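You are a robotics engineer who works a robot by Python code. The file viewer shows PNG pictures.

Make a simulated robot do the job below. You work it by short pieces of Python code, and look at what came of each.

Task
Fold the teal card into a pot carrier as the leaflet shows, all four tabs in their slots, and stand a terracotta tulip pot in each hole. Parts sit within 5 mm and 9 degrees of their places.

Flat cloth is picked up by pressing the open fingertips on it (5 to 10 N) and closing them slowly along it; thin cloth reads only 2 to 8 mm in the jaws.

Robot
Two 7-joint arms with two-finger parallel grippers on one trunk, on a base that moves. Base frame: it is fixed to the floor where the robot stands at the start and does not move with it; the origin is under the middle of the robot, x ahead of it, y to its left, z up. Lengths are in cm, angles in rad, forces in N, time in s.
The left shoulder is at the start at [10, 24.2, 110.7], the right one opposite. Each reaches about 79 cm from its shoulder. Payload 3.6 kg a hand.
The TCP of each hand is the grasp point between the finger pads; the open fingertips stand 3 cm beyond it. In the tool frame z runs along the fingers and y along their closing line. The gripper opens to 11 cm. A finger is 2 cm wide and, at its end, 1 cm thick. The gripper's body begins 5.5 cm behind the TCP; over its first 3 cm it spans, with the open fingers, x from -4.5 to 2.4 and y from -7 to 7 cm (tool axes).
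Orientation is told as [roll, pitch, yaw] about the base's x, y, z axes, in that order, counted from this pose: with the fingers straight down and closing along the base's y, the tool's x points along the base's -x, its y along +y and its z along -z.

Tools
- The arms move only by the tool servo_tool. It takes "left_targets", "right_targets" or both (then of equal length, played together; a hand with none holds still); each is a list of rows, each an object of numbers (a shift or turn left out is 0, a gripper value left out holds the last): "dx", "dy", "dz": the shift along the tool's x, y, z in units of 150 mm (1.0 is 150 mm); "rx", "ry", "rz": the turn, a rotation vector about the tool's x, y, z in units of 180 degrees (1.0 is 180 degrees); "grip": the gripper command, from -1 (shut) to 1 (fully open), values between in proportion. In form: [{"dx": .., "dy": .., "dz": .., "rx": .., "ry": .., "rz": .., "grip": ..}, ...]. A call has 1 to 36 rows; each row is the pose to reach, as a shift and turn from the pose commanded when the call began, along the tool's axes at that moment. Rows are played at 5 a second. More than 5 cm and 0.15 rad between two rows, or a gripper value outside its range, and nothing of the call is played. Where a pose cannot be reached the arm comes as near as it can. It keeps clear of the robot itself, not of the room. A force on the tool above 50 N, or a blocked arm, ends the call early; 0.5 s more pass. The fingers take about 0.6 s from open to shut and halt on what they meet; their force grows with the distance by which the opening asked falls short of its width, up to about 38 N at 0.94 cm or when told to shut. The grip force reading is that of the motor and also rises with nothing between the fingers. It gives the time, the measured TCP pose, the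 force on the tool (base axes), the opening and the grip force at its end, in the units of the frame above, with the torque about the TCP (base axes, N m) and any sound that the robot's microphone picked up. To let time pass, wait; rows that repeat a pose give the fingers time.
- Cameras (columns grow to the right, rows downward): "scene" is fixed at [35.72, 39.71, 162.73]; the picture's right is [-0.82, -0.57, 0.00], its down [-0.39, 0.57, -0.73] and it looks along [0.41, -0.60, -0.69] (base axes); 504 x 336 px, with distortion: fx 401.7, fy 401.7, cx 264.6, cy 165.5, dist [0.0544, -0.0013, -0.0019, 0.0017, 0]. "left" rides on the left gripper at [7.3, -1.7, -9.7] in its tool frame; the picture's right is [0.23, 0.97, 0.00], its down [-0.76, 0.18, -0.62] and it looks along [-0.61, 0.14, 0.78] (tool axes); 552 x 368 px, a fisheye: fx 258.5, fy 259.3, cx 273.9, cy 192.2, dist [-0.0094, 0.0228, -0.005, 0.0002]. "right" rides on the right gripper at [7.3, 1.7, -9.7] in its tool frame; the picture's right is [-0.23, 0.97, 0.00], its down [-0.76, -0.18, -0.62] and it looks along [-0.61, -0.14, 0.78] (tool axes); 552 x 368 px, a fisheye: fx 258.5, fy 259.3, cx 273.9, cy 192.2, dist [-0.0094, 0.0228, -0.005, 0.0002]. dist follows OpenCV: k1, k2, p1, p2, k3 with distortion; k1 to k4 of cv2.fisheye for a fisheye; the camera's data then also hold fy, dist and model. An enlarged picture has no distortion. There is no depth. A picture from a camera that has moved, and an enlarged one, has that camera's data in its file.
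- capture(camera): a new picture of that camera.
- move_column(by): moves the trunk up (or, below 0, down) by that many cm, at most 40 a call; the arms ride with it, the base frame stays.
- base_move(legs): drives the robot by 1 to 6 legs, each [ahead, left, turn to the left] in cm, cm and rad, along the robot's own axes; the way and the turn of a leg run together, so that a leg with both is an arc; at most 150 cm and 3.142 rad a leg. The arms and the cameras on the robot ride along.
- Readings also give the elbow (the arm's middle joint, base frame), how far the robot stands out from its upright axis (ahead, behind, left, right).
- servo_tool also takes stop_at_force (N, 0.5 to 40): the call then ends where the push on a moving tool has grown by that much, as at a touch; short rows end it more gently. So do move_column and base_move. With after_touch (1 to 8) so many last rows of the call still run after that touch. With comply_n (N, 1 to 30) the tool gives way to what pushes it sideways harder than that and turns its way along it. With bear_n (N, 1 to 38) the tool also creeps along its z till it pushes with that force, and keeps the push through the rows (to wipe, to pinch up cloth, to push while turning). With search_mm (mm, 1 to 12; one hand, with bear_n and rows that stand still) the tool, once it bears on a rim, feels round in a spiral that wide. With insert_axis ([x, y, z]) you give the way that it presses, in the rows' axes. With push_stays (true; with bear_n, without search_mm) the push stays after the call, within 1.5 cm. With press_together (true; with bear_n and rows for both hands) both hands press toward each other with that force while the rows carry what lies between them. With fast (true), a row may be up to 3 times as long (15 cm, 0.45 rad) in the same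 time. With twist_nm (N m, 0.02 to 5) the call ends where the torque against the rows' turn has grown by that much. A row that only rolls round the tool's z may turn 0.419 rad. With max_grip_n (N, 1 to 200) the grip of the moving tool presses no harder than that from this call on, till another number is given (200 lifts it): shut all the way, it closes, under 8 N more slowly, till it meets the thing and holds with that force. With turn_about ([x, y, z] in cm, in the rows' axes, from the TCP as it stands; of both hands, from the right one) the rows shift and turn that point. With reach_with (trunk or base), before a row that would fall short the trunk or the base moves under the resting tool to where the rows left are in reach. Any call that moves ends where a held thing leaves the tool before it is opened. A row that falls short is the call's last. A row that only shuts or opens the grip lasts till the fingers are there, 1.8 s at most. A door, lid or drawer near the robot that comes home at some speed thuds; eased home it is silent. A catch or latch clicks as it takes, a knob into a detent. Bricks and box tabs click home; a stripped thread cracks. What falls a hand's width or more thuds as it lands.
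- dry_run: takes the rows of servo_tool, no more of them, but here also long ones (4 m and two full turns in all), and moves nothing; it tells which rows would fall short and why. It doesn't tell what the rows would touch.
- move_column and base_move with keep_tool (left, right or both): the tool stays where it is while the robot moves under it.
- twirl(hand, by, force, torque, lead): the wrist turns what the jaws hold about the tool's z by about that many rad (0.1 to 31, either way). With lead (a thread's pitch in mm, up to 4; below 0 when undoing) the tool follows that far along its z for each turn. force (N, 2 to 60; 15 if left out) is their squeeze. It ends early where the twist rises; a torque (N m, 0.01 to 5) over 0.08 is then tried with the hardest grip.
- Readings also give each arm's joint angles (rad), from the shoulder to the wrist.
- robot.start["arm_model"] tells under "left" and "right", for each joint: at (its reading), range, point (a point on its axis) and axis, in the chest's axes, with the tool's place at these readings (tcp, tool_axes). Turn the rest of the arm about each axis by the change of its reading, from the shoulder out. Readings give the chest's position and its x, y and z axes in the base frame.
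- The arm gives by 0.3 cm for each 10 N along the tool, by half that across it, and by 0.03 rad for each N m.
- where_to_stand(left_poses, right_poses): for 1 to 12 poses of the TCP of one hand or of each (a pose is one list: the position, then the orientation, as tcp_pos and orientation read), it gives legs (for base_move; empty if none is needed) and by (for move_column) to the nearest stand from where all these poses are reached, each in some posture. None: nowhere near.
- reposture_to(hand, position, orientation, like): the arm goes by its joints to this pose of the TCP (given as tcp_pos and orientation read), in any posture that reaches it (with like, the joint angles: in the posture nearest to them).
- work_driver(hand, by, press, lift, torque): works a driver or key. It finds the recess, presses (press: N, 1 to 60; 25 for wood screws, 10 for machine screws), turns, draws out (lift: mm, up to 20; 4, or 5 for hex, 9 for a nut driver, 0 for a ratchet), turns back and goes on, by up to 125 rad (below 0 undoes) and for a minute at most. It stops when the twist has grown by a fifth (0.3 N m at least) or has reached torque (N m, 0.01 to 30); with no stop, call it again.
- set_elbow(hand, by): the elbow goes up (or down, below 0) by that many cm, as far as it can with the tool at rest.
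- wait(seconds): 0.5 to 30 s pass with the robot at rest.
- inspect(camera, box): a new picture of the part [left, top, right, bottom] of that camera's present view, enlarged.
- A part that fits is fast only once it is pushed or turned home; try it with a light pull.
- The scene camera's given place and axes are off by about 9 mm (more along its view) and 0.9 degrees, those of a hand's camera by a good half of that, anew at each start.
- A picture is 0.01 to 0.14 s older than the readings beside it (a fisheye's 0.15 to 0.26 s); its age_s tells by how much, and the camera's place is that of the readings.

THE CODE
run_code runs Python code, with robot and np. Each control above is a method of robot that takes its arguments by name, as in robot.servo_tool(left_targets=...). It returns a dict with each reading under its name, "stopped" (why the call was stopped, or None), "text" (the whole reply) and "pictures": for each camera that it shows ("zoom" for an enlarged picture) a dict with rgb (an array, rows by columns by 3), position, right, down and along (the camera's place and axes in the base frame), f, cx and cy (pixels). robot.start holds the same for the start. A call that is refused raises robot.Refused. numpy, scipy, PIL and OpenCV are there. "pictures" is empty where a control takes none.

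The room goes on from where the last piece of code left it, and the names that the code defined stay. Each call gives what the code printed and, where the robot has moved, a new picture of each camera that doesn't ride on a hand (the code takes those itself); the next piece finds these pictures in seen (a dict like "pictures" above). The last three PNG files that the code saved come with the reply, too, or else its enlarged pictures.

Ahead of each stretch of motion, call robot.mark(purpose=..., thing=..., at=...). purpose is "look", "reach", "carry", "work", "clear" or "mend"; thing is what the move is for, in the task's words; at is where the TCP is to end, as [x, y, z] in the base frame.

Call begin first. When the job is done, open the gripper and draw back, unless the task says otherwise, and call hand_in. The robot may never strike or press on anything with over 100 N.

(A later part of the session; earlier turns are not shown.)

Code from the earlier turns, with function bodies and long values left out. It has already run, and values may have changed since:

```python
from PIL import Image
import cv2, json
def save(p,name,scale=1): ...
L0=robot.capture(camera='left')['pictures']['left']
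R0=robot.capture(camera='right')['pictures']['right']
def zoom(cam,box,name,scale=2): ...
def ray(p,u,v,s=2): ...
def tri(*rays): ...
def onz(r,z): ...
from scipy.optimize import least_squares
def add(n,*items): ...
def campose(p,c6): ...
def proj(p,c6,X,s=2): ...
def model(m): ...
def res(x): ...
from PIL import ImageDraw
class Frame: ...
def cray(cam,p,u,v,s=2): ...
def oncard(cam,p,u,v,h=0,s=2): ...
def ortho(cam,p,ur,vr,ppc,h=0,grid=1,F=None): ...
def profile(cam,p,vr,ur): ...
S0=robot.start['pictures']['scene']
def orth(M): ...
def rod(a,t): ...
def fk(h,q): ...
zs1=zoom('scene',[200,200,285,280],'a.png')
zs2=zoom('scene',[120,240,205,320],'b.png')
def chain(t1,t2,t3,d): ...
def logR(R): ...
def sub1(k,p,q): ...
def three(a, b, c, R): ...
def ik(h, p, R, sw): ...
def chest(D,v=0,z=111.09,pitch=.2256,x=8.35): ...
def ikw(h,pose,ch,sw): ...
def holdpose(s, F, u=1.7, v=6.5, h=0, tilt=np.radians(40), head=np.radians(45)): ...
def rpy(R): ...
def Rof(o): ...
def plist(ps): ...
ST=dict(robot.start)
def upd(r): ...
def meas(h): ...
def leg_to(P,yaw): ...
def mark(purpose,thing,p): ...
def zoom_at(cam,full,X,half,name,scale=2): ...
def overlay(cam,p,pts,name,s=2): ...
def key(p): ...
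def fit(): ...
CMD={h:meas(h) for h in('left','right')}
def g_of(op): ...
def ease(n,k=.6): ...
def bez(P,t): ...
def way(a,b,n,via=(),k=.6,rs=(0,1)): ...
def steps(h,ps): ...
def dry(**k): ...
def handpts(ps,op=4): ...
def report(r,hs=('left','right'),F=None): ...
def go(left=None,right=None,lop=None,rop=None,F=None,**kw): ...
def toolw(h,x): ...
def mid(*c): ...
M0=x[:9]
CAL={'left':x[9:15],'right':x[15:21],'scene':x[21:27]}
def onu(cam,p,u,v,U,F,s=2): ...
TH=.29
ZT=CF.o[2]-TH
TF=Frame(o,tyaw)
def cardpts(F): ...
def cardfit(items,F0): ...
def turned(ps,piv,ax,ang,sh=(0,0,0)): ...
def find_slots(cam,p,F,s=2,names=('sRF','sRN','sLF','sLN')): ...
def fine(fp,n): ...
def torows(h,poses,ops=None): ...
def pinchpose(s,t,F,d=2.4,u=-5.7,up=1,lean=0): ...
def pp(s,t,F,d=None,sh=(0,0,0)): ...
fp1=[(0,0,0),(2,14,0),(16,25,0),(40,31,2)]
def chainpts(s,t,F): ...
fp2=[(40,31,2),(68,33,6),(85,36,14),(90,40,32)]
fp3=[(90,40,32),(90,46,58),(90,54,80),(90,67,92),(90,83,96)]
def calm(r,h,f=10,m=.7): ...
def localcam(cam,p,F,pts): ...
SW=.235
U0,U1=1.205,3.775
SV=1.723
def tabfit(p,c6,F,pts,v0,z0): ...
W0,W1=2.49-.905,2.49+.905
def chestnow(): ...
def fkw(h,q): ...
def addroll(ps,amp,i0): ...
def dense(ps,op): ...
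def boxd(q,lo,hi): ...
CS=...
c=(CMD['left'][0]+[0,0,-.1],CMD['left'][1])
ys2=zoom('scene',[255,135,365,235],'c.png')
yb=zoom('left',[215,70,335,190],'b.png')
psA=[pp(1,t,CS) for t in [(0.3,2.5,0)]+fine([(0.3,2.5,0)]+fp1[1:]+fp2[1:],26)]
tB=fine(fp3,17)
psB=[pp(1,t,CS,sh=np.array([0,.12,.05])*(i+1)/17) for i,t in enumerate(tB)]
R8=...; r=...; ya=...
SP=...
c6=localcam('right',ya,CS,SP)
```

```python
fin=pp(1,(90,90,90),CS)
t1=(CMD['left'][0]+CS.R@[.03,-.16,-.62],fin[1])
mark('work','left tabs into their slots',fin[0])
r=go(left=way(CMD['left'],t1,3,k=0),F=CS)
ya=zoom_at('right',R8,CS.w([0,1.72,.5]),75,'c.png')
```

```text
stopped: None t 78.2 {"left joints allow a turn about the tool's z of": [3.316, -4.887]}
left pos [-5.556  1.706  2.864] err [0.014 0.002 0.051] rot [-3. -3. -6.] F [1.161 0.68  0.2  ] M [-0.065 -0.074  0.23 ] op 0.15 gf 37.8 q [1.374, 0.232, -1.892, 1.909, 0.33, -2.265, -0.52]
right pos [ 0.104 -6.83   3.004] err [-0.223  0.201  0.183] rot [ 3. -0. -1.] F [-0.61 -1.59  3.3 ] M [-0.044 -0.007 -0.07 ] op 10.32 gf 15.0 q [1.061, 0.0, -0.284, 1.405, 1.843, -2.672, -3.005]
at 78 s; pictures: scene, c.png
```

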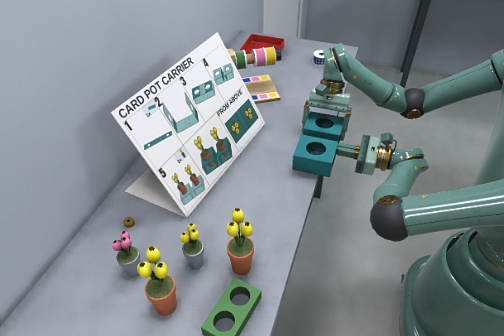

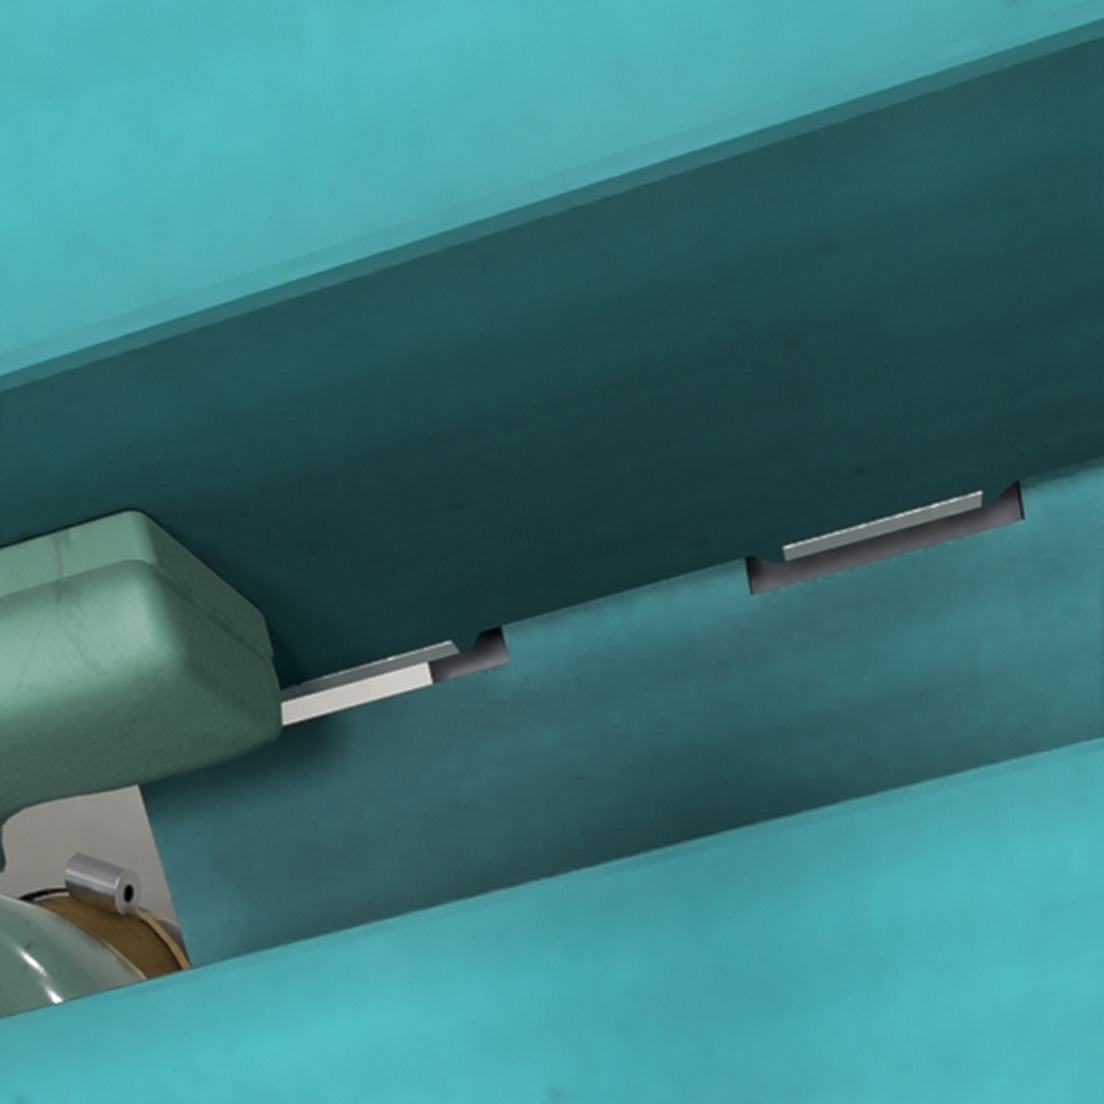

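```python
SP=[([U1,SV-SW,0],(1025,519)),([U0,SV-SW,0],(751,595)),([-U0,SV-SW,0],(509,662)),([-U1,SV-SW,0],(263,731))]
c6=localcam('right',ya,CS,SP)
a=tabfit(ya,c6,CS,[(W1,(983,490)),(W0,(783,546)),(-W0,(450,641))],1.6,1)
b=tabfit(ya,c6,CS,[(W1,(982,506)),(W0,(785,561)),(-W0,(459,654))],1.6,1)
dv=float(np.clip(1.555-(a[0]+b[0])/2,-.12,.12));print(dv)
t2=(CMD['left'][0]+CS.R@[0,dv,-.15],CMD['left'][1]);t3=(t2[0]+[0,0,-.85],t2[1])
mark('work','left tabs into their slots',fin[0])
r=go(left=[t2]+way(t2,t3,7,k=0)+[t3],F=CS,stop_at_force=13)
ya=zoom_at('right',R8,CS.w([0,1.72,.5]),75,'c.png')
```

```text
cam [-0.105  0.072  0.306 -0.003 -0.001 -0.001] res [-1.   0.1  0.7 -0.1  0.1  0.3  0.1 -0.2 -1.   0.7  3.1 -1.1 -0.3 -0.4]
v,z,du [1.567 0.587 0.012] res [ 0.2 -0.  -0.2  0.5 -0.  -0.5]
v,z [1.581 0.555] res [-1.5  0.3 -1.4  0.8 -0.4 -0.5]
v,z,du [ 1.549  0.331 -0.   ] res [-0.   0.3  0.4  0.5 -0.3 -0.8]
v,z [1.549 0.331] res [-0.   0.3  0.4  0.5 -0.3 -0.8]
-0.010343834522784867
stopped: None t 80.2 {"left joints allow a turn about the tool's z of": [3.316, -4.887], 'heard': 'click, click'}
left pos [-5.544  1.713  2.244] err [0.026 0.019 0.431] rot [-1. -8. -3.] F [ 1.178  1.724 10.9  ] M [-0.104 -0.229  0.07 ] op 0.15 gf 38.1 q [1.361, 0.225, -1.901, 1.887, 0.312, -2.26, -0.511]
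right pos [ 0.066 -6.849  2.944] err [-0.261  0.182  0.123] rot [-5. -5. -3.] F [-0.126 -0.065  1.4  ] M [-0.257 -0.181 -0.1  ] op 10.32 gf 14.5 q [1.058, -0.003, -0.284, 1.407, 1.831, -2.672, -3.007]
at 80 s; pictures: scene, c.png
```

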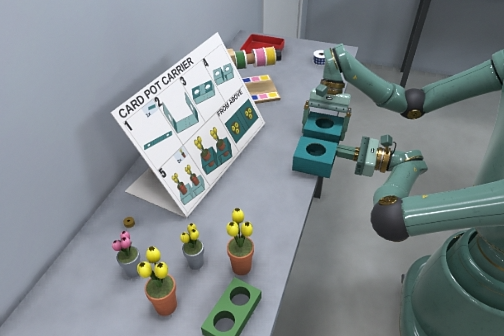

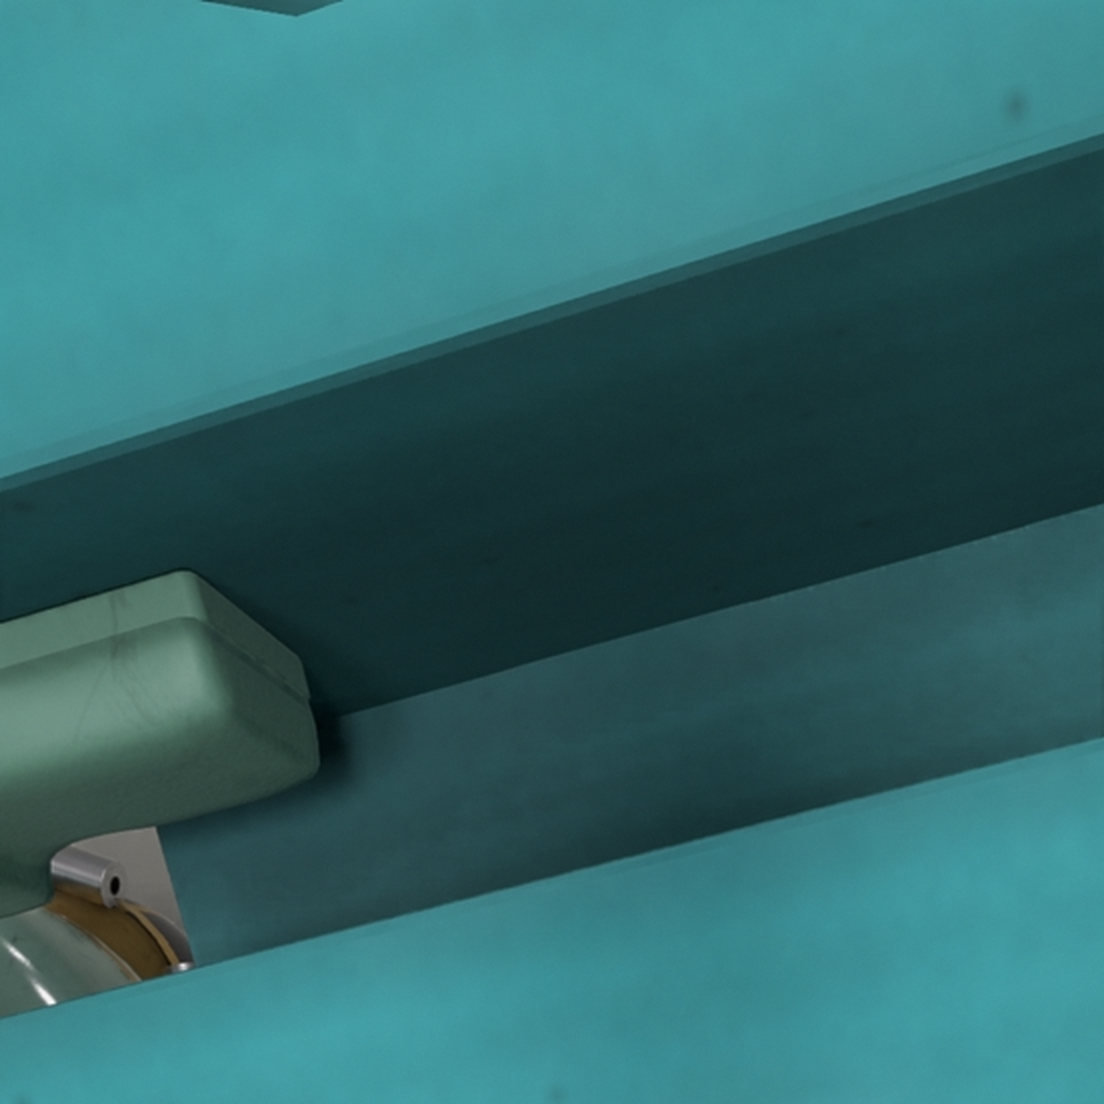

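```python
c=(CMD['left'][0]+[0,0,.38],CMD['left'][1])
mark('clear','teal card, left inner wall',c[0])
r=go(left=[c,c,c],lop=[None,1.5,1.5],F=CS)
ya=zoom_at('right',R8,CS.w([0,1.72,.5]),75,'c.png')
L8=robot.capture(camera='left')['pictures']['left'];overlay('left',L8,chainpts(1,(90,90,90),CS),'a.png')
yb=zoom('left',[235,130,385,265],'b.png')
```

```text
stopped: None t 81.3 {'left_mean force': [0.25, 0.04, 0.04], 'right_mean force': [0.09, -0.18, 2.18], "left joints allow a turn about the tool's z of": [3.316, -4.887]}
left pos [-5.553  1.684  2.214] err [ 0.017 -0.01   0.021] rot [ 1.  0. -3.] F [-0.29   0.407  0.2  ] M [ 0.029 -0.009  0.02 ] op 1.47 gf 0.1 q [1.361, 0.227, -1.895, 1.892, 0.319, -2.26, -0.52]
right pos [ 0.098 -6.88   2.954] err [-0.229  0.151  0.133] rot [ 1. -1. -2.] F [ 0.009 -0.632  1.8  ] M [-0.114  0.005  0.01 ] op 10.32 gf 14.2 q [1.061, 0.0, -0.284, 1.403, 1.841, -2.672, -3.005]
a.png H1n 250.3 386.7
a.png H1f 355.4 242.1
a.png H2n 231.5 228.7
a.png H2f 364.0 134.8
a.png H3n 589.9 291.6
a.png H3f 573.4 172.6
a.png En 542.7 439.2
a.png Ef 546.3 273.9
a.png sLF 545.4 304.2
a.png sRF 627.0 321.9
a.png sLN 543.6 381.3
a.png sRN 644.0 400.4
at 81 s; pictures: scene, c.png, a.png, b.png
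```

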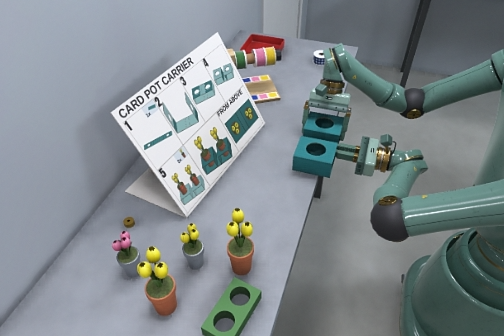

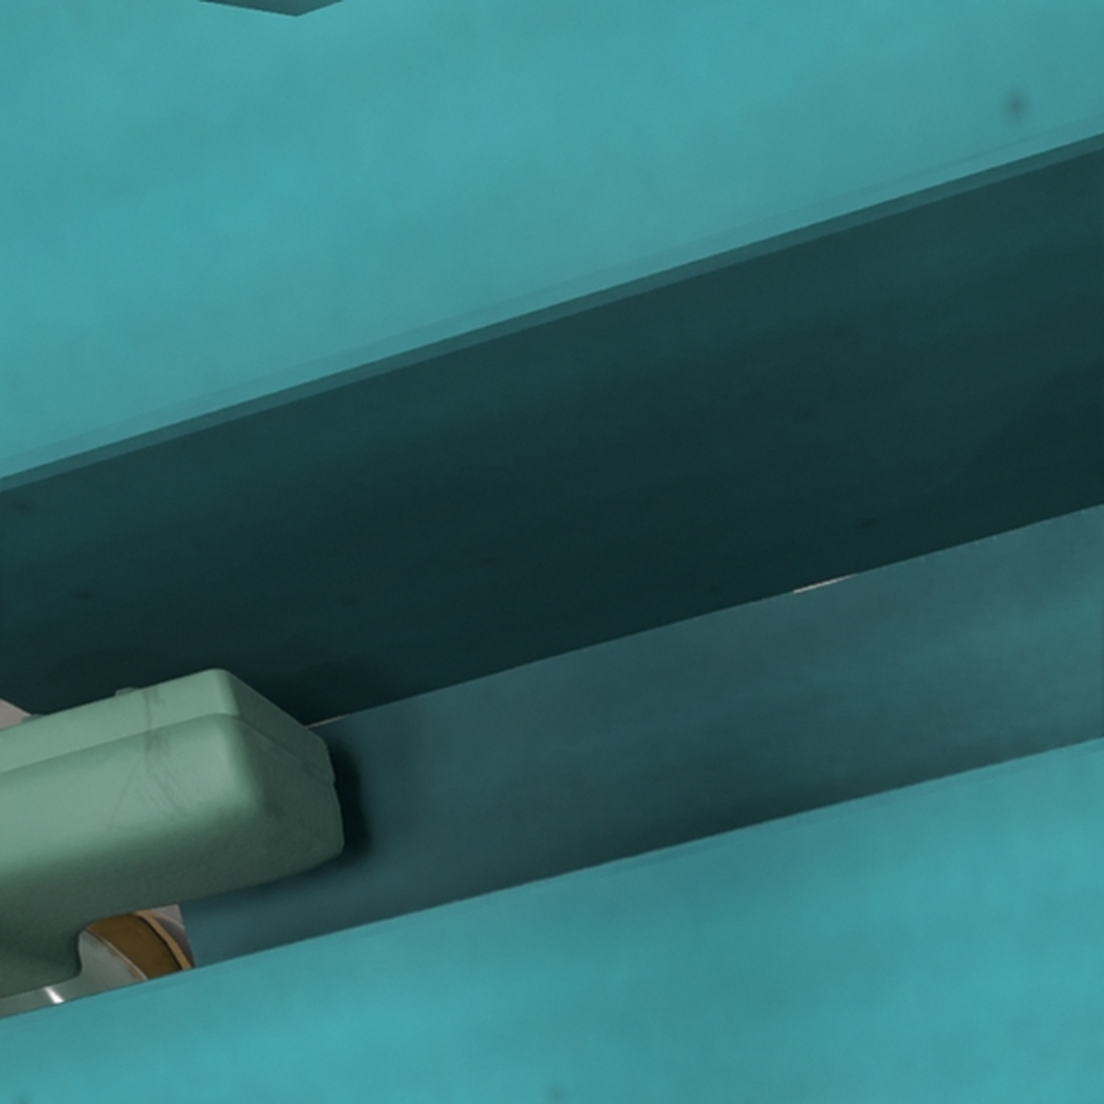

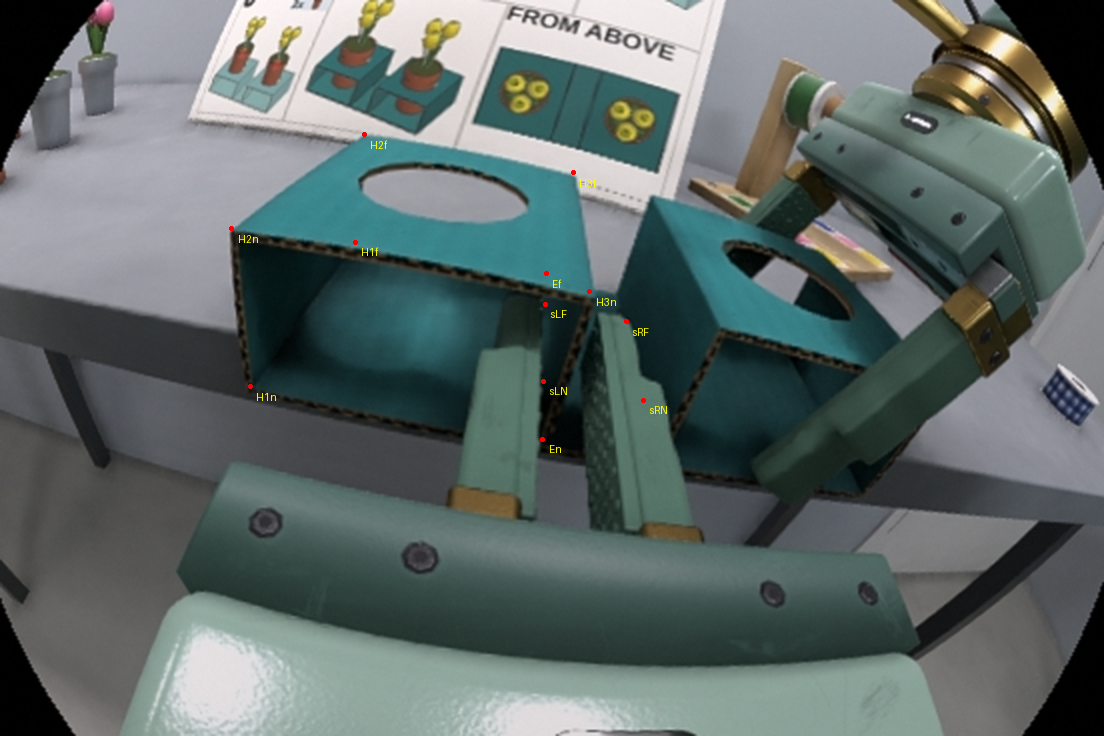

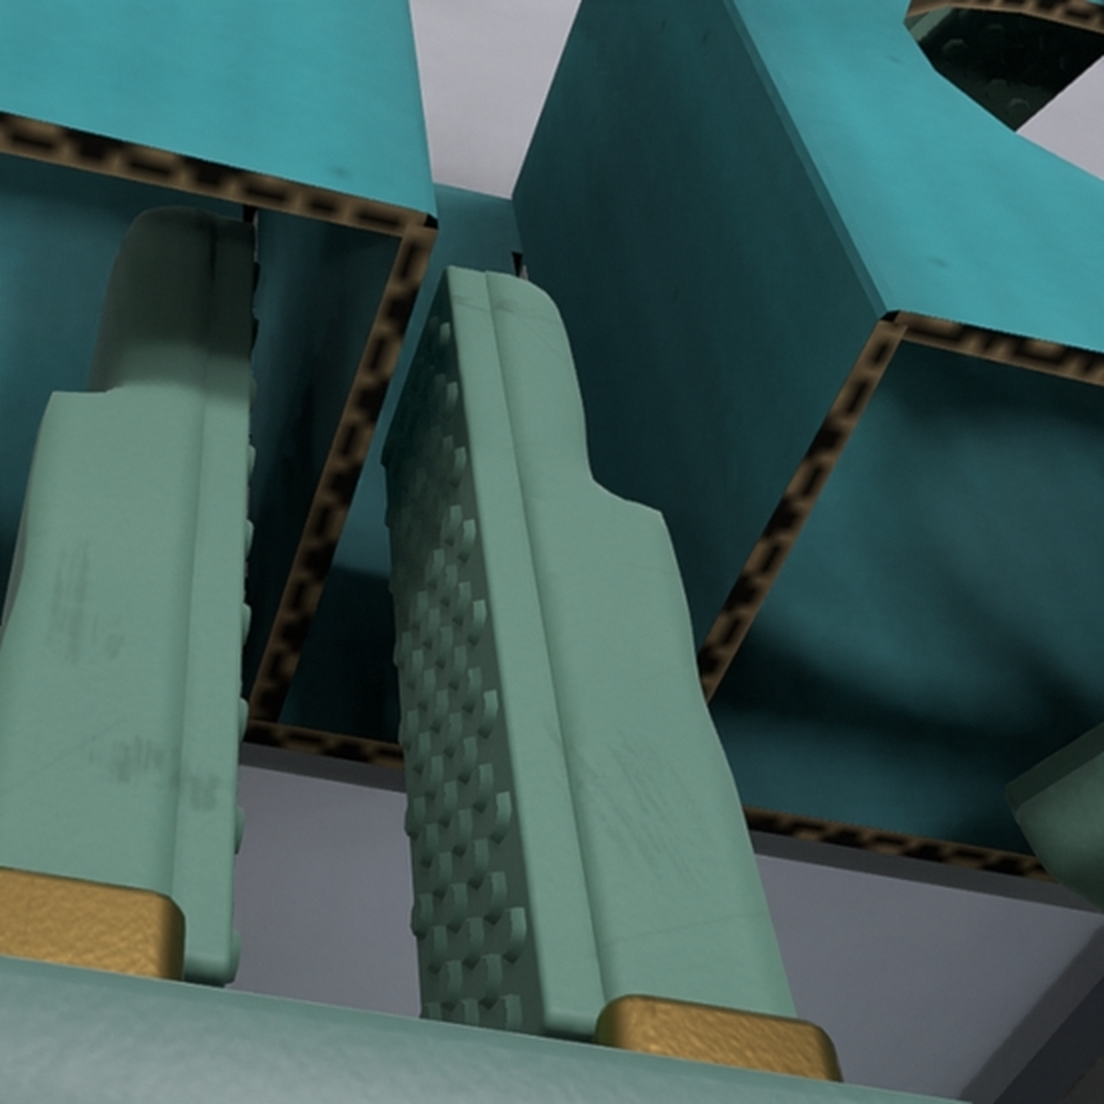

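```python
def circ_d(cam,p,c,r,z,q):
    t=np.linspace(0,2*np.pi,720);X=TF.w(np.stack([c[0]+r*np.cos(t),c[1]+r*np.sin(t),0*t+z],1))
    uv=proj(p,CAL[cam],X).astype(np.float32);return cv2.pointPolygonTest(uv.reshape(-1,1,2),(float(q[0]),float(q[1])),True)
PO=[(0,'scene',zs1,'b',[(420,585),(445,614),(497,626),(550,611),(576,575)]),
    (0,'scene',zs1,'r',[(374,392),(600,395),(490,487),(410,462),(570,458),(415,320),(560,322)]),
    (1,'scene',zs2,'b',[(462,606),(490,624),(530,629),(590,606),(624,550)]),
    (1,'scene',zs2,'r',[(358,410),(610,365),(470,498),(390,473),(570,456),(560,290),(385,335)]),
    (0,'left',L0,'r',[(563,352),(641,354),(600,321)]),(0,'left',L0,'b',[(596,285)]),
    (0,'right',R0,'b',[(951,196),(962,177)])]
def res(x):
    return np.array([circ_d(cam,p,x[2*i:2*i+2],x[4] if k=='b' else x[5],0 if k=='b' else x[6],q)*(1 if cam=='scene' else .7) for i,cam,p,k,qs in PO for q in qs])
s=least_squares(res,[10,43,22,56,2,2.8,7.5],diff_step=1e-3);print(s.x,s.fun.round(1));PX=s.x
print('tulip tops pot1')
for a,b in(((462,80),(632,447)),((412,200),(0,0)),((542,200),(617,417))):
    pass
print(TF.l(tri(cray('scene',zs1,542,200),cray('left',L0,617,417))[0]))
print(TF.l(tri(cray('scene',zs1,462,80),cray('left',L0,588,466))[0]))
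print(TF.l(tri(cray('scene',zs1,412,200),cray('left',L0,633,461))[0]))
print('grey1 base',TF.l(onz(cray('scene',zs1,118,530),ZT)),'grey2',TF.l(onz(cray('scene',zs2,262,262),ZT)))
print('green',[TF.l(onz(cray('left',L0,*q),ZT)) for q in((671,241),(795,277),(647,311))],TF.l(tri(cray('left',L0,680,251),cray('scene',S0,261,291,1))[0]),TF.l(tri(cray('left',L0,654,323),cray('scene',S0,234,278,1))[0]))
print('leaflet',[TF.l(onz(cray('scene',S0,*q,1),ZT)) for q in((186,217),(266,125))],TF.l(tri(cray('scene',S0,109,112,1),cray('right',R0,973,622))[0]),TF.l(tri(cray('scene',S0,218,32,1),cray('left',L0,102,644))[0]))
L9=zoom('left',[225,5,355,100],'a.png')
```

```text
[10.161 43.169 21.572 56.045  2.164  2.791  7.396] [-0.   0.1  2.4 -0.8 -0.  -0.4  0.   0.1  1.8 -2.6 -2.2  3.  -1.2 -0.3 -0.1 -1.6  1.1 -0.7 -0.8  1.5  2.2 -1.3  1.  -1.2  0.5 -1.3 -2.9  1.   1.8  1.6]
tulip tops pot1
[ 8.419 43.331 15.686]
[10.882 41.761 17.228]
[11.146 44.61  16.375]
grey1 base [19.953 45.48   0.   ] grey2 [31.954 51.212  0.   ]
green [array([ 3.926, 48.894,  0.   ]), array([ 6.22 , 60.478,  0.   ]), array([10.407, 47.716,  0.   ])] [ 3.734 48.913  2.827] [10.    47.769  2.757]
leaflet [array([27.728, 34.194,  0.   ]), array([19.998, -6.432,  0.   ])] [42.442 32.121 26.212] [34.877 -8.803 26.452]
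at 81 s; pictures: a.png
```

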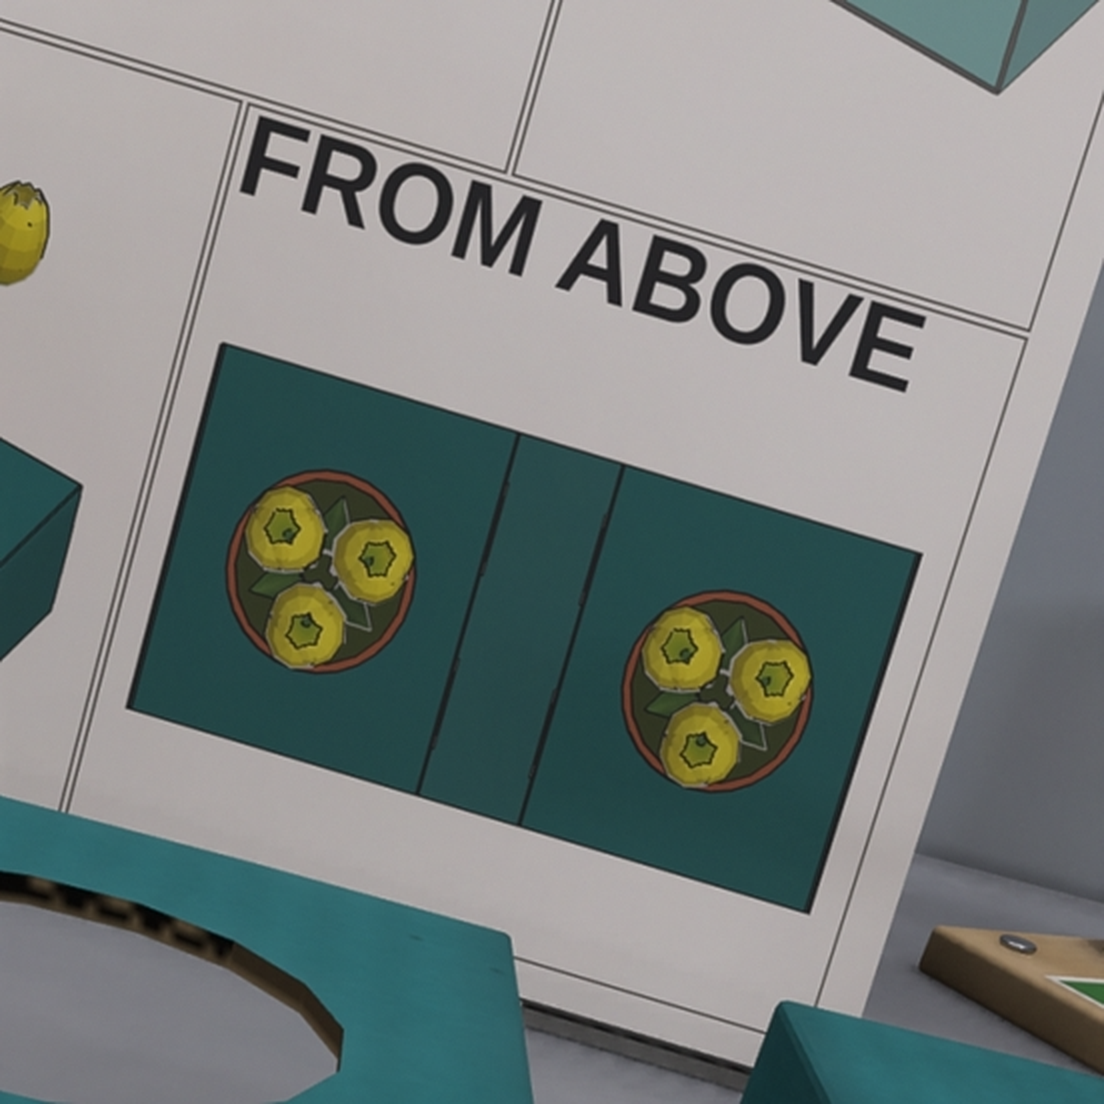

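```python
import itertools
for i,(p,qs) in enumerate(((zs1,[(542,200),(462,80),(412,200)]),(zs2,[(482,211),(408,72),(333,203)]))):
    for k in range(3):
        zz=np.roll([15.69,17.23,16.38],k);d=np.array([TF.l(onz(cray('scene',p,*q),ZT+z))[:2]-PX[2*i:2*i+2] for q,z in zip(qs,zz)])
        m=d.mean(0);d-=m
        print(i,k,'mean',m.round(2),'r',np.linalg.norm(d,axis=1).round(2),'ang',np.degrees(np.arctan2(d[:,1],d[:,0])).round())
Hh=cv2.getPerspectiveTransform(np.float32([[221,343],[923,553],[810,913],[127,708]]),np.float32([[5.17,10.6],[5.17,-10.6],[-5.17,-10.6],[-5.17,10.6]]))
d=cv2.perspectiveTransform(np.float32([[[303,631],[379,559],[282,526]]]),Hh)[0];print(d.mean(0));d-=d.mean(0);print('leaflet',np.linalg.norm(d,axis=1),np.degrees(np.arctan2(d[:,1],d[:,0])))
AL=np.radians(18);ZG=6.85
def potpose(c,z=0,yaw=0,back=0):
    Rb=np.array([[0,0,1],[0,-1,0],[1,0,0]],float).T
    R=rod([0,0,1],yaw)@rod([0,1,0],AL)@Rb
    return TF.w(np.array([c[0],c[1],ZG+z])-R[:,2]*(1.4+back)),TF.R@R
DX=7.5
pre1=potpose(PX[:2]-[DX,0],back=6)
c=CMD['left'];out=(c[0]+CS.R@[-4,0,.2],c[1])
wl=way(c,out,3,k=0)+way(out,pre1,14,via=[out[0]+CS.R@[-3,3,4]])
c=CMD['right'];upR=(c[0]+[0,0,.9],c[1])
wr=[c]*12+way(c,upR,5)
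print(steps('left',wl),TF.l(pre1[0]));r=dry(left=wl,right=wr)
for ps,op in zip(wl,[1.5]*5+list(np.linspace(2,8.5,12))):
    q=CS.l(dense(ps,op));print(round(boxd(q,[-5.17,-10.6,-.3],[5.17,10.6,6]),1),round(boxd(q,[-2,-99,-3.5],[60,99,-.29]),1),end=' | ')
```

```text
0 0 mean [0.03 0.02] r [1.69 1.72 1.73] ang [178. -63.  58.]
0 1 mean [ 0.04 -0.01] r [1.99 2.99 2.2 ] ang [162. -65.  73.]
0 2 mean [0.06 0.01] r [2.47 2.42 1.49] ang [151. -65.  41.]
1 0 mean [0.03 0.04] r [1.7  1.68 1.67] ang [173. -66.  53.]
1 1 mean [0.05 0.01] r [2.11 2.8  1.87] ang [164. -58.  73.]
1 2 mean [0.06 0.03] r [2.64 2.29 1.66] ang [157. -61.  36.]
[0.005 6.065]
leaflet [1.701 1.728 1.719] [177.665 -62.493  58.372]
(np.float64(4.933580533207109), np.float64(0.02904197840730318)) [-4.377 43.169  9.137]
every row is in reach
0.0 2.5 | 0.1 3.6 | 1.4 4.9 | 1.6 5.2 | 1.8 5.6 | 2.1 6.0 | 2.2 6.4 | 2.3 6.8 | 2.2 7.1 | 2.0 7.3 | 3.8 7.4 | 7.8 7.4 | 12.3 7.4 | 16.8 7.4 | 20.8 7.4 | 24.2 7.4 | 26.8 7.4 |
at 81 s; pictures: scene
```

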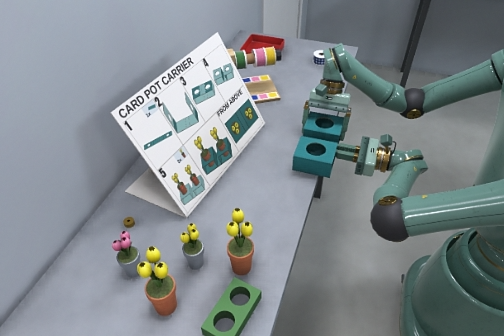

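```python
c=CMD['left']
wl=way(c,out,3,k=0)+way(out,pre1,16,via=[out[0]+CS.R@[-3.5,3,4]])
wr=[CMD['right']]*14+way(CMD['right'],upR,5)
mark('reach','terracotta tulip pot',pre1[0])
r=go(wl,wr,[1.5]*7+list(np.linspace(2,8.5,12)),None)
print(TF.l(toolw('right',[-1,5.2,3])),TF.l(toolw('right',[-1,-5.2,3])))
ys=zoom('scene',[275,95,375,185],'a.png')
ya=zoom_at('right',R8,CS.w([0,1.72,.5]),75,'c.png')
```

```text
stopped: None t 85.7 {"left joints allow a turn about the tool's z of": [1.571, -4.712], "right joints allow a turn about the tool's z of": [6.283, 0.0]}
left pos [-4.73  43.186  8.964] err [-0.353  0.016 -0.173] rot [ 3. -2. -2.] F [ 0.086 -1.074  0.4  ] M [ 0.018  0.026 -0.01 ] op 8.44 gf 0.0 q [1.878, 1.693, -2.005, 2.239, 0.094, -0.646, -1.398]
right pos [ 2.364 -7.102  4.074] err [-0.202  0.004  0.063] rot [ 5.  2. -3.] F [-0.214 -0.352  0.3  ] M [0.015 0.016 0.02 ] op 10.32 gf 14.3 q [1.084, 0.023, -0.311, 1.41, 1.895, -2.679, -2.969]
[ 7.557 -6.705  0.925] [-2.843 -6.746  0.944]
at 86 s; pictures: scene, a.png, c.png
```

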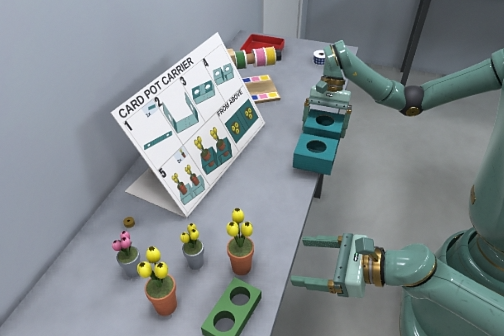

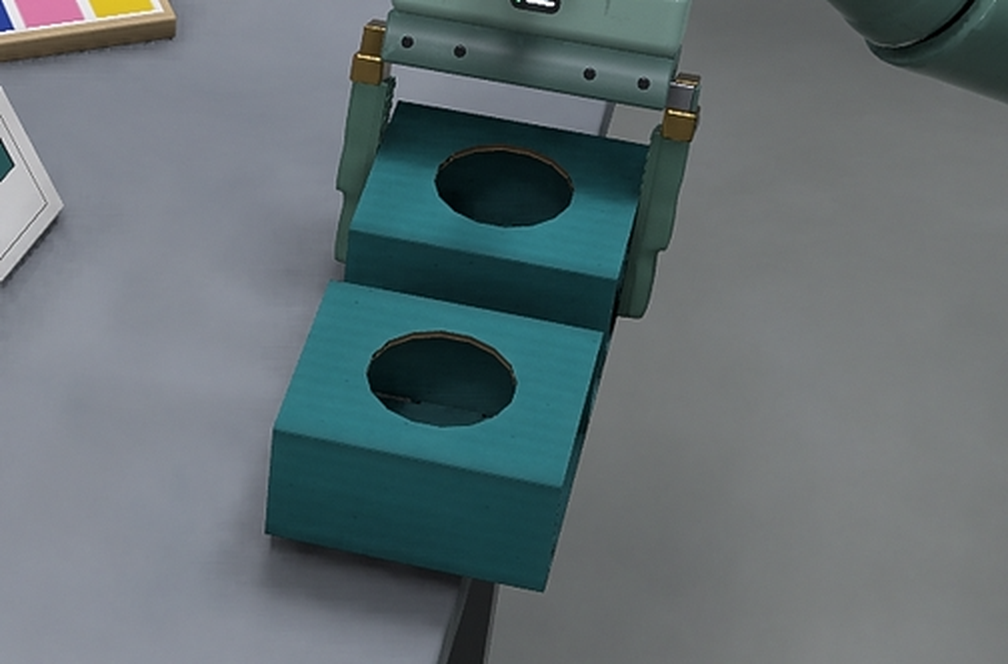

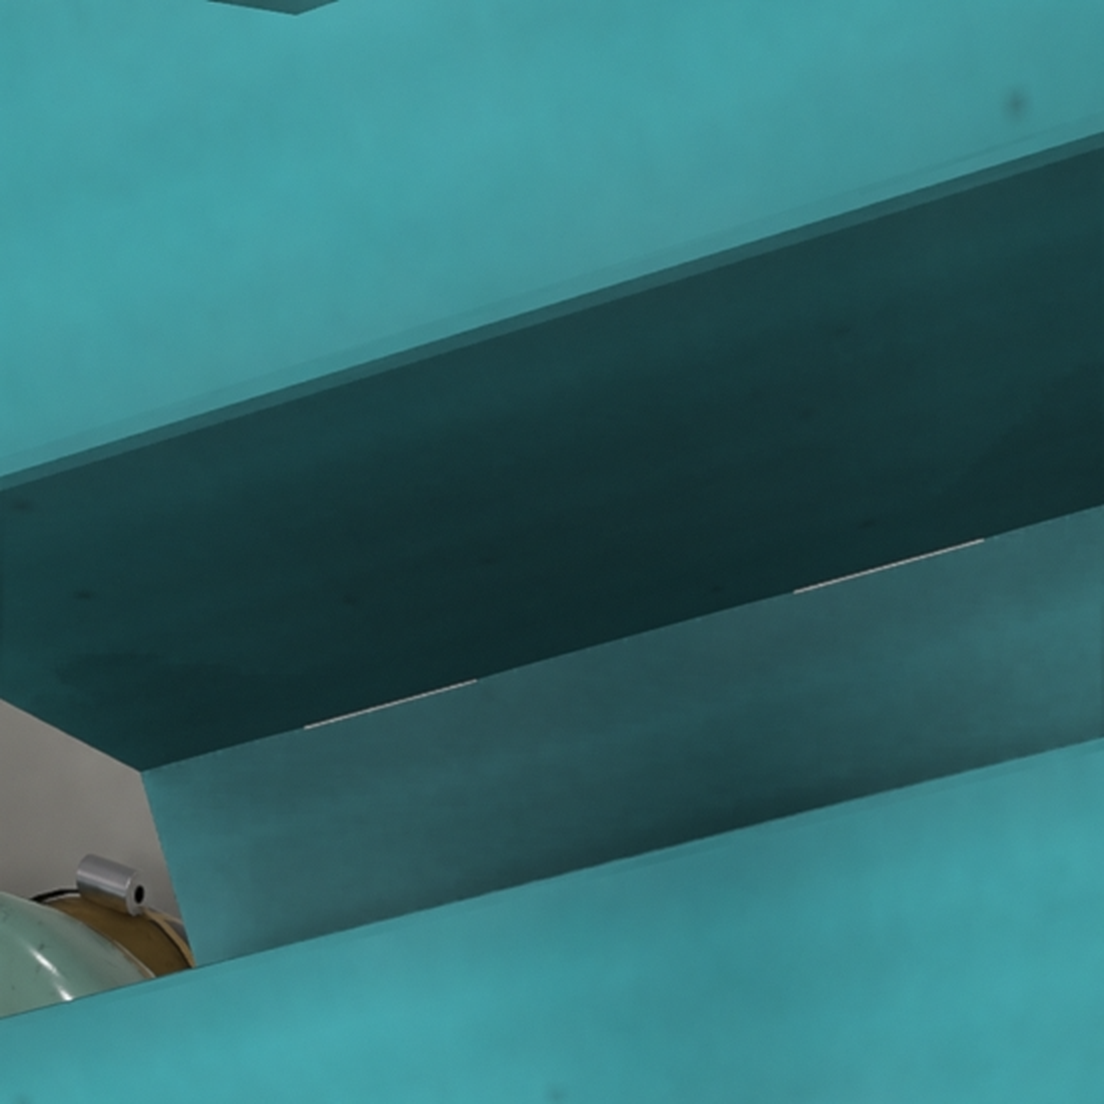

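```python
mark('carry','pot carrier',CMD['right'][0]+TF.R@[DX,0,-.9])
b0=np.array(ST['robot x, y, heading'])
r=upd(robot.base_move(legs=[[DX,0,0]]));b1=np.array(ST['robot x, y, heading']);print(b0,b1)
Q=rod([0,0,1],b1[2]-b0[2])
for h in CMD: CMD[h]=(np.r_[b1[:2],0]+Q@(CMD[h][0]-np.r_[b0[:2],0]),Q@CMD[h][1])
report(r)
L9=robot.capture(camera='left')['pictures']['left']
def potdraw(cam,p,cs,name,s=2,extra=None):
    im=Image.fromarray(p['rgb']);im=im.resize((im.width*s,im.height*s),Image.LANCZOS);d=ImageDraw.Draw(im)
    for c,r_,z in cs:
        t=np.linspace(0,2*np.pi,48,endpoint=False);X=TF.w(np.stack([c[0]+r_*np.cos(t),c[1]+r_*np.sin(t),0*t+z],1))
        for u,v in proj(p,CAL[cam],X,s): d.ellipse([u-1.2,v-1.2,u+1.2,v+1.2],fill='blue')
    im.save(name)
def potc(c,z=0): return [(c,PX[4],z),(c,PX[5],PX[6]+z)]
potdraw('left',L9,potc(PX[:2])+potc(PX[2:4]),'a.png')
yp=zoom_at('left',L9,TF.w([PX[0],PX[1],5]),70,'b.png');potdraw('left',yp,potc(PX[:2]),'b.png')
yp2=zoom_at('left',L9,TF.w([PX[2],PX[3],4]),50,'c.png');potdraw('left',yp2,potc(PX[2:4]),'c.png')
```

```text
[ 14.96  -57.6     0.299] [ 21.99  -55.23    0.299]
stopped: None t 87.3 {}
left pos [ 3.053 43.065  9.134] err [ 0.014 -0.286 -0.003] rot [ 3. -2. -1.] F [ 0.514 -0.369  0.6  ] M [ 0.038 -0.012  0.01 ] op 8.44 gf 0.1 q [1.878, 1.691, -2.005, 2.241, 0.094, -0.649, -1.396]
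right pos [ 9.878 -7.045  4.084] err [-0.104 -0.12   0.073] rot [ 3.  2. -2.] F [-0.669  0.207 -0.3  ] M [-0.034 -0.042  0.   ] op 10.32 gf 14.3 q [1.084, 0.023, -0.311, 1.41, 1.895, -2.679, -2.969]
at 87 s; pictures: scene, a.png, b.png, c.png
```

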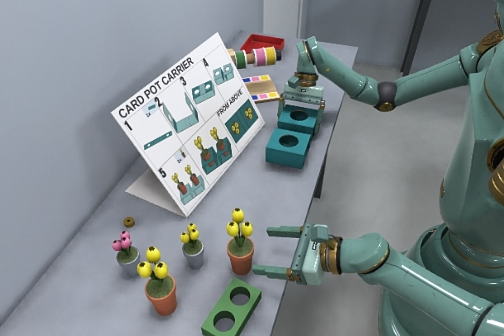

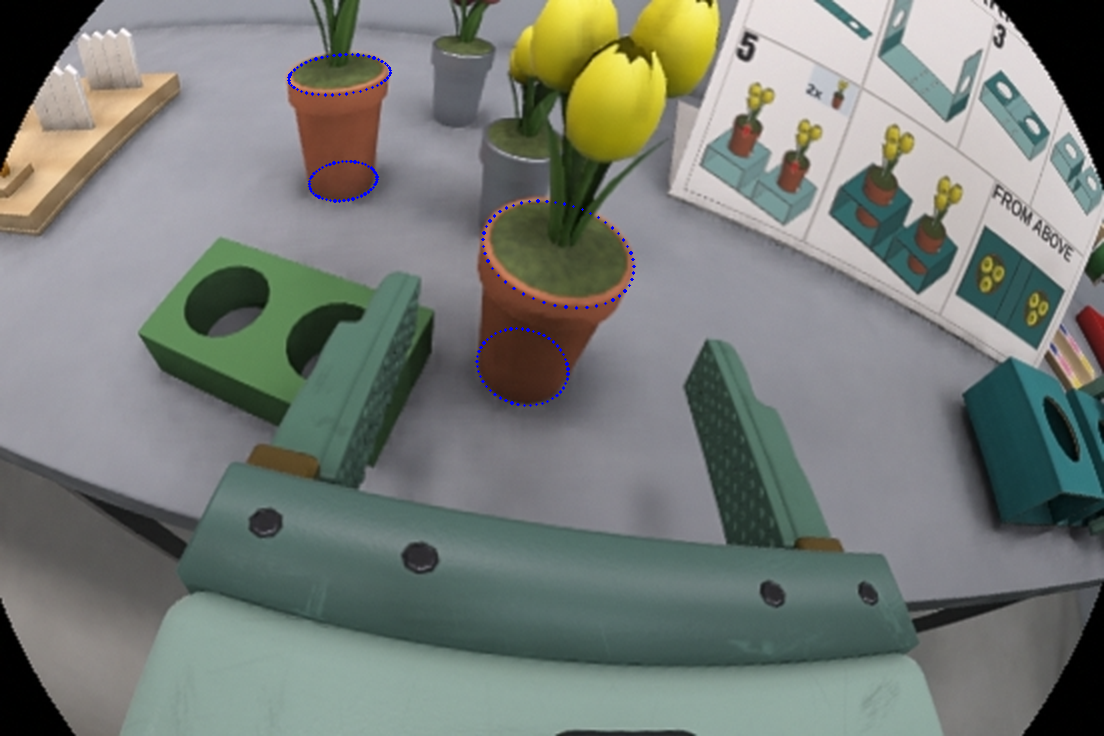

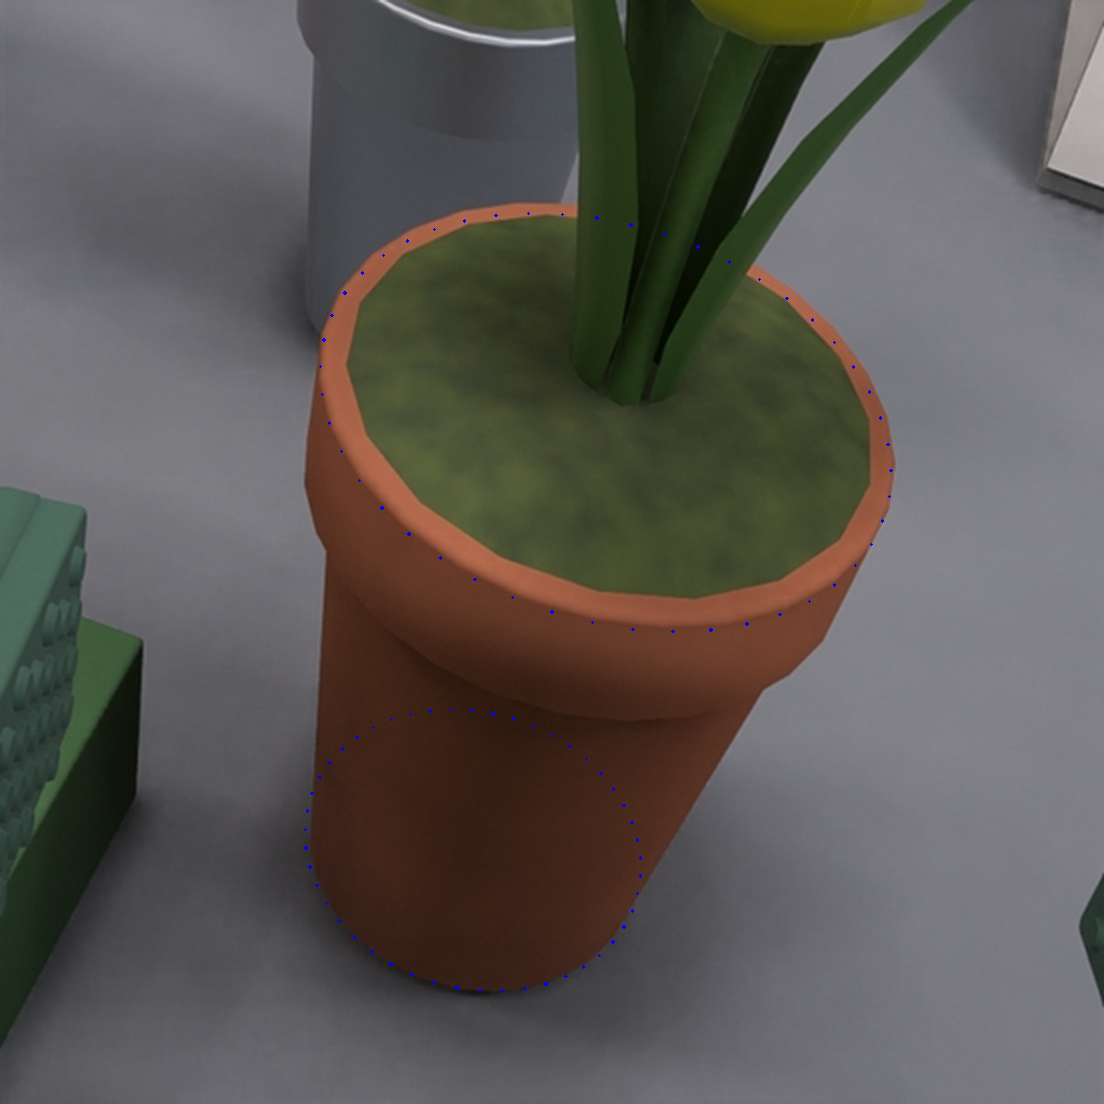

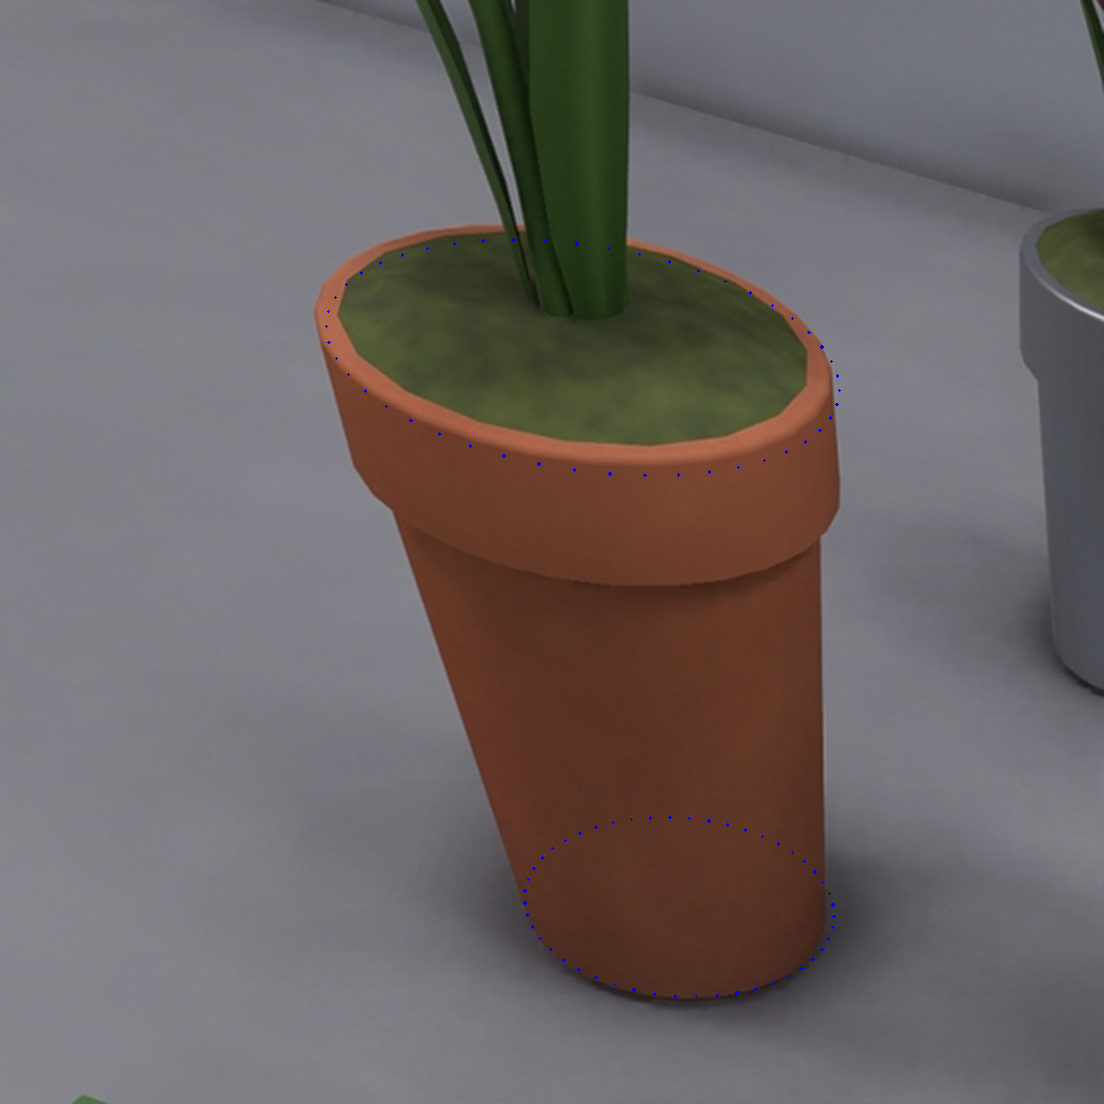

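```python
PX[6]=7.5;ZG=6.95;PX[3]+=.08
C7=Frame(CS.o+TF.R@[7.45,.1,0],CS.yaw)
c=CMD['right'];dnR=(c[0]+[0,0,-.88],c[1]);outR=(dnR[0]-dnR[1][:,2]*8,dnR[1])
park=holdpose(-1,C7,u=-5,v=25,h=10,head=np.radians(50),tilt=np.radians(55))
wr=way(c,dnR,3,k=0)+[dnR]+way(dnR,outR,5,k=0)+way(outR,park,9,via=[outR[0]-outR[1][:,2]*6])
print(steps('right',wr),TF.l(park[0]));r=dry(right=wr)
CMD['left']=(CMD['left'][0]+TF.R@[-.15,-.14,-.08],CMD['left'][1])
g1=potpose(PX[:2]);hR=TF.l(C7.w([0,-6.07,0]));hL=TF.l(C7.w([0,6.07,0]));print(hR,hL)
g2=potpose(PX[2:4],yaw=np.radians(-4.5))
seq=[g1,potpose(PX[:2],7),potpose(hL,7),potpose(hL,TH),potpose(hL,TH+1,back=7),potpose([10,56],3,back=7),g2,potpose(PX[2:4],4),potpose([10,50],7),potpose(hL,7),potpose(hL,TH)]
r=dry(left=seq)
```

```text
(np.float64(3.0349500958078472), np.float64(0.12475837465120156)) [  3.617 -26.464  12.83 ]
every row is in reach
[ 9.682 -6.047  0.29 ] [9.596 6.093 0.29 ]
left hand would fall short: row 6 (row 6: joint 4 at its end (1 is at the shoulder); short by 37.3 cm and 0.0 rad; another posture of the arm reaches the last pose; with reach_with the robot looks for a place from which the rows are in reach)
at 87 s; pictures: scene
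```

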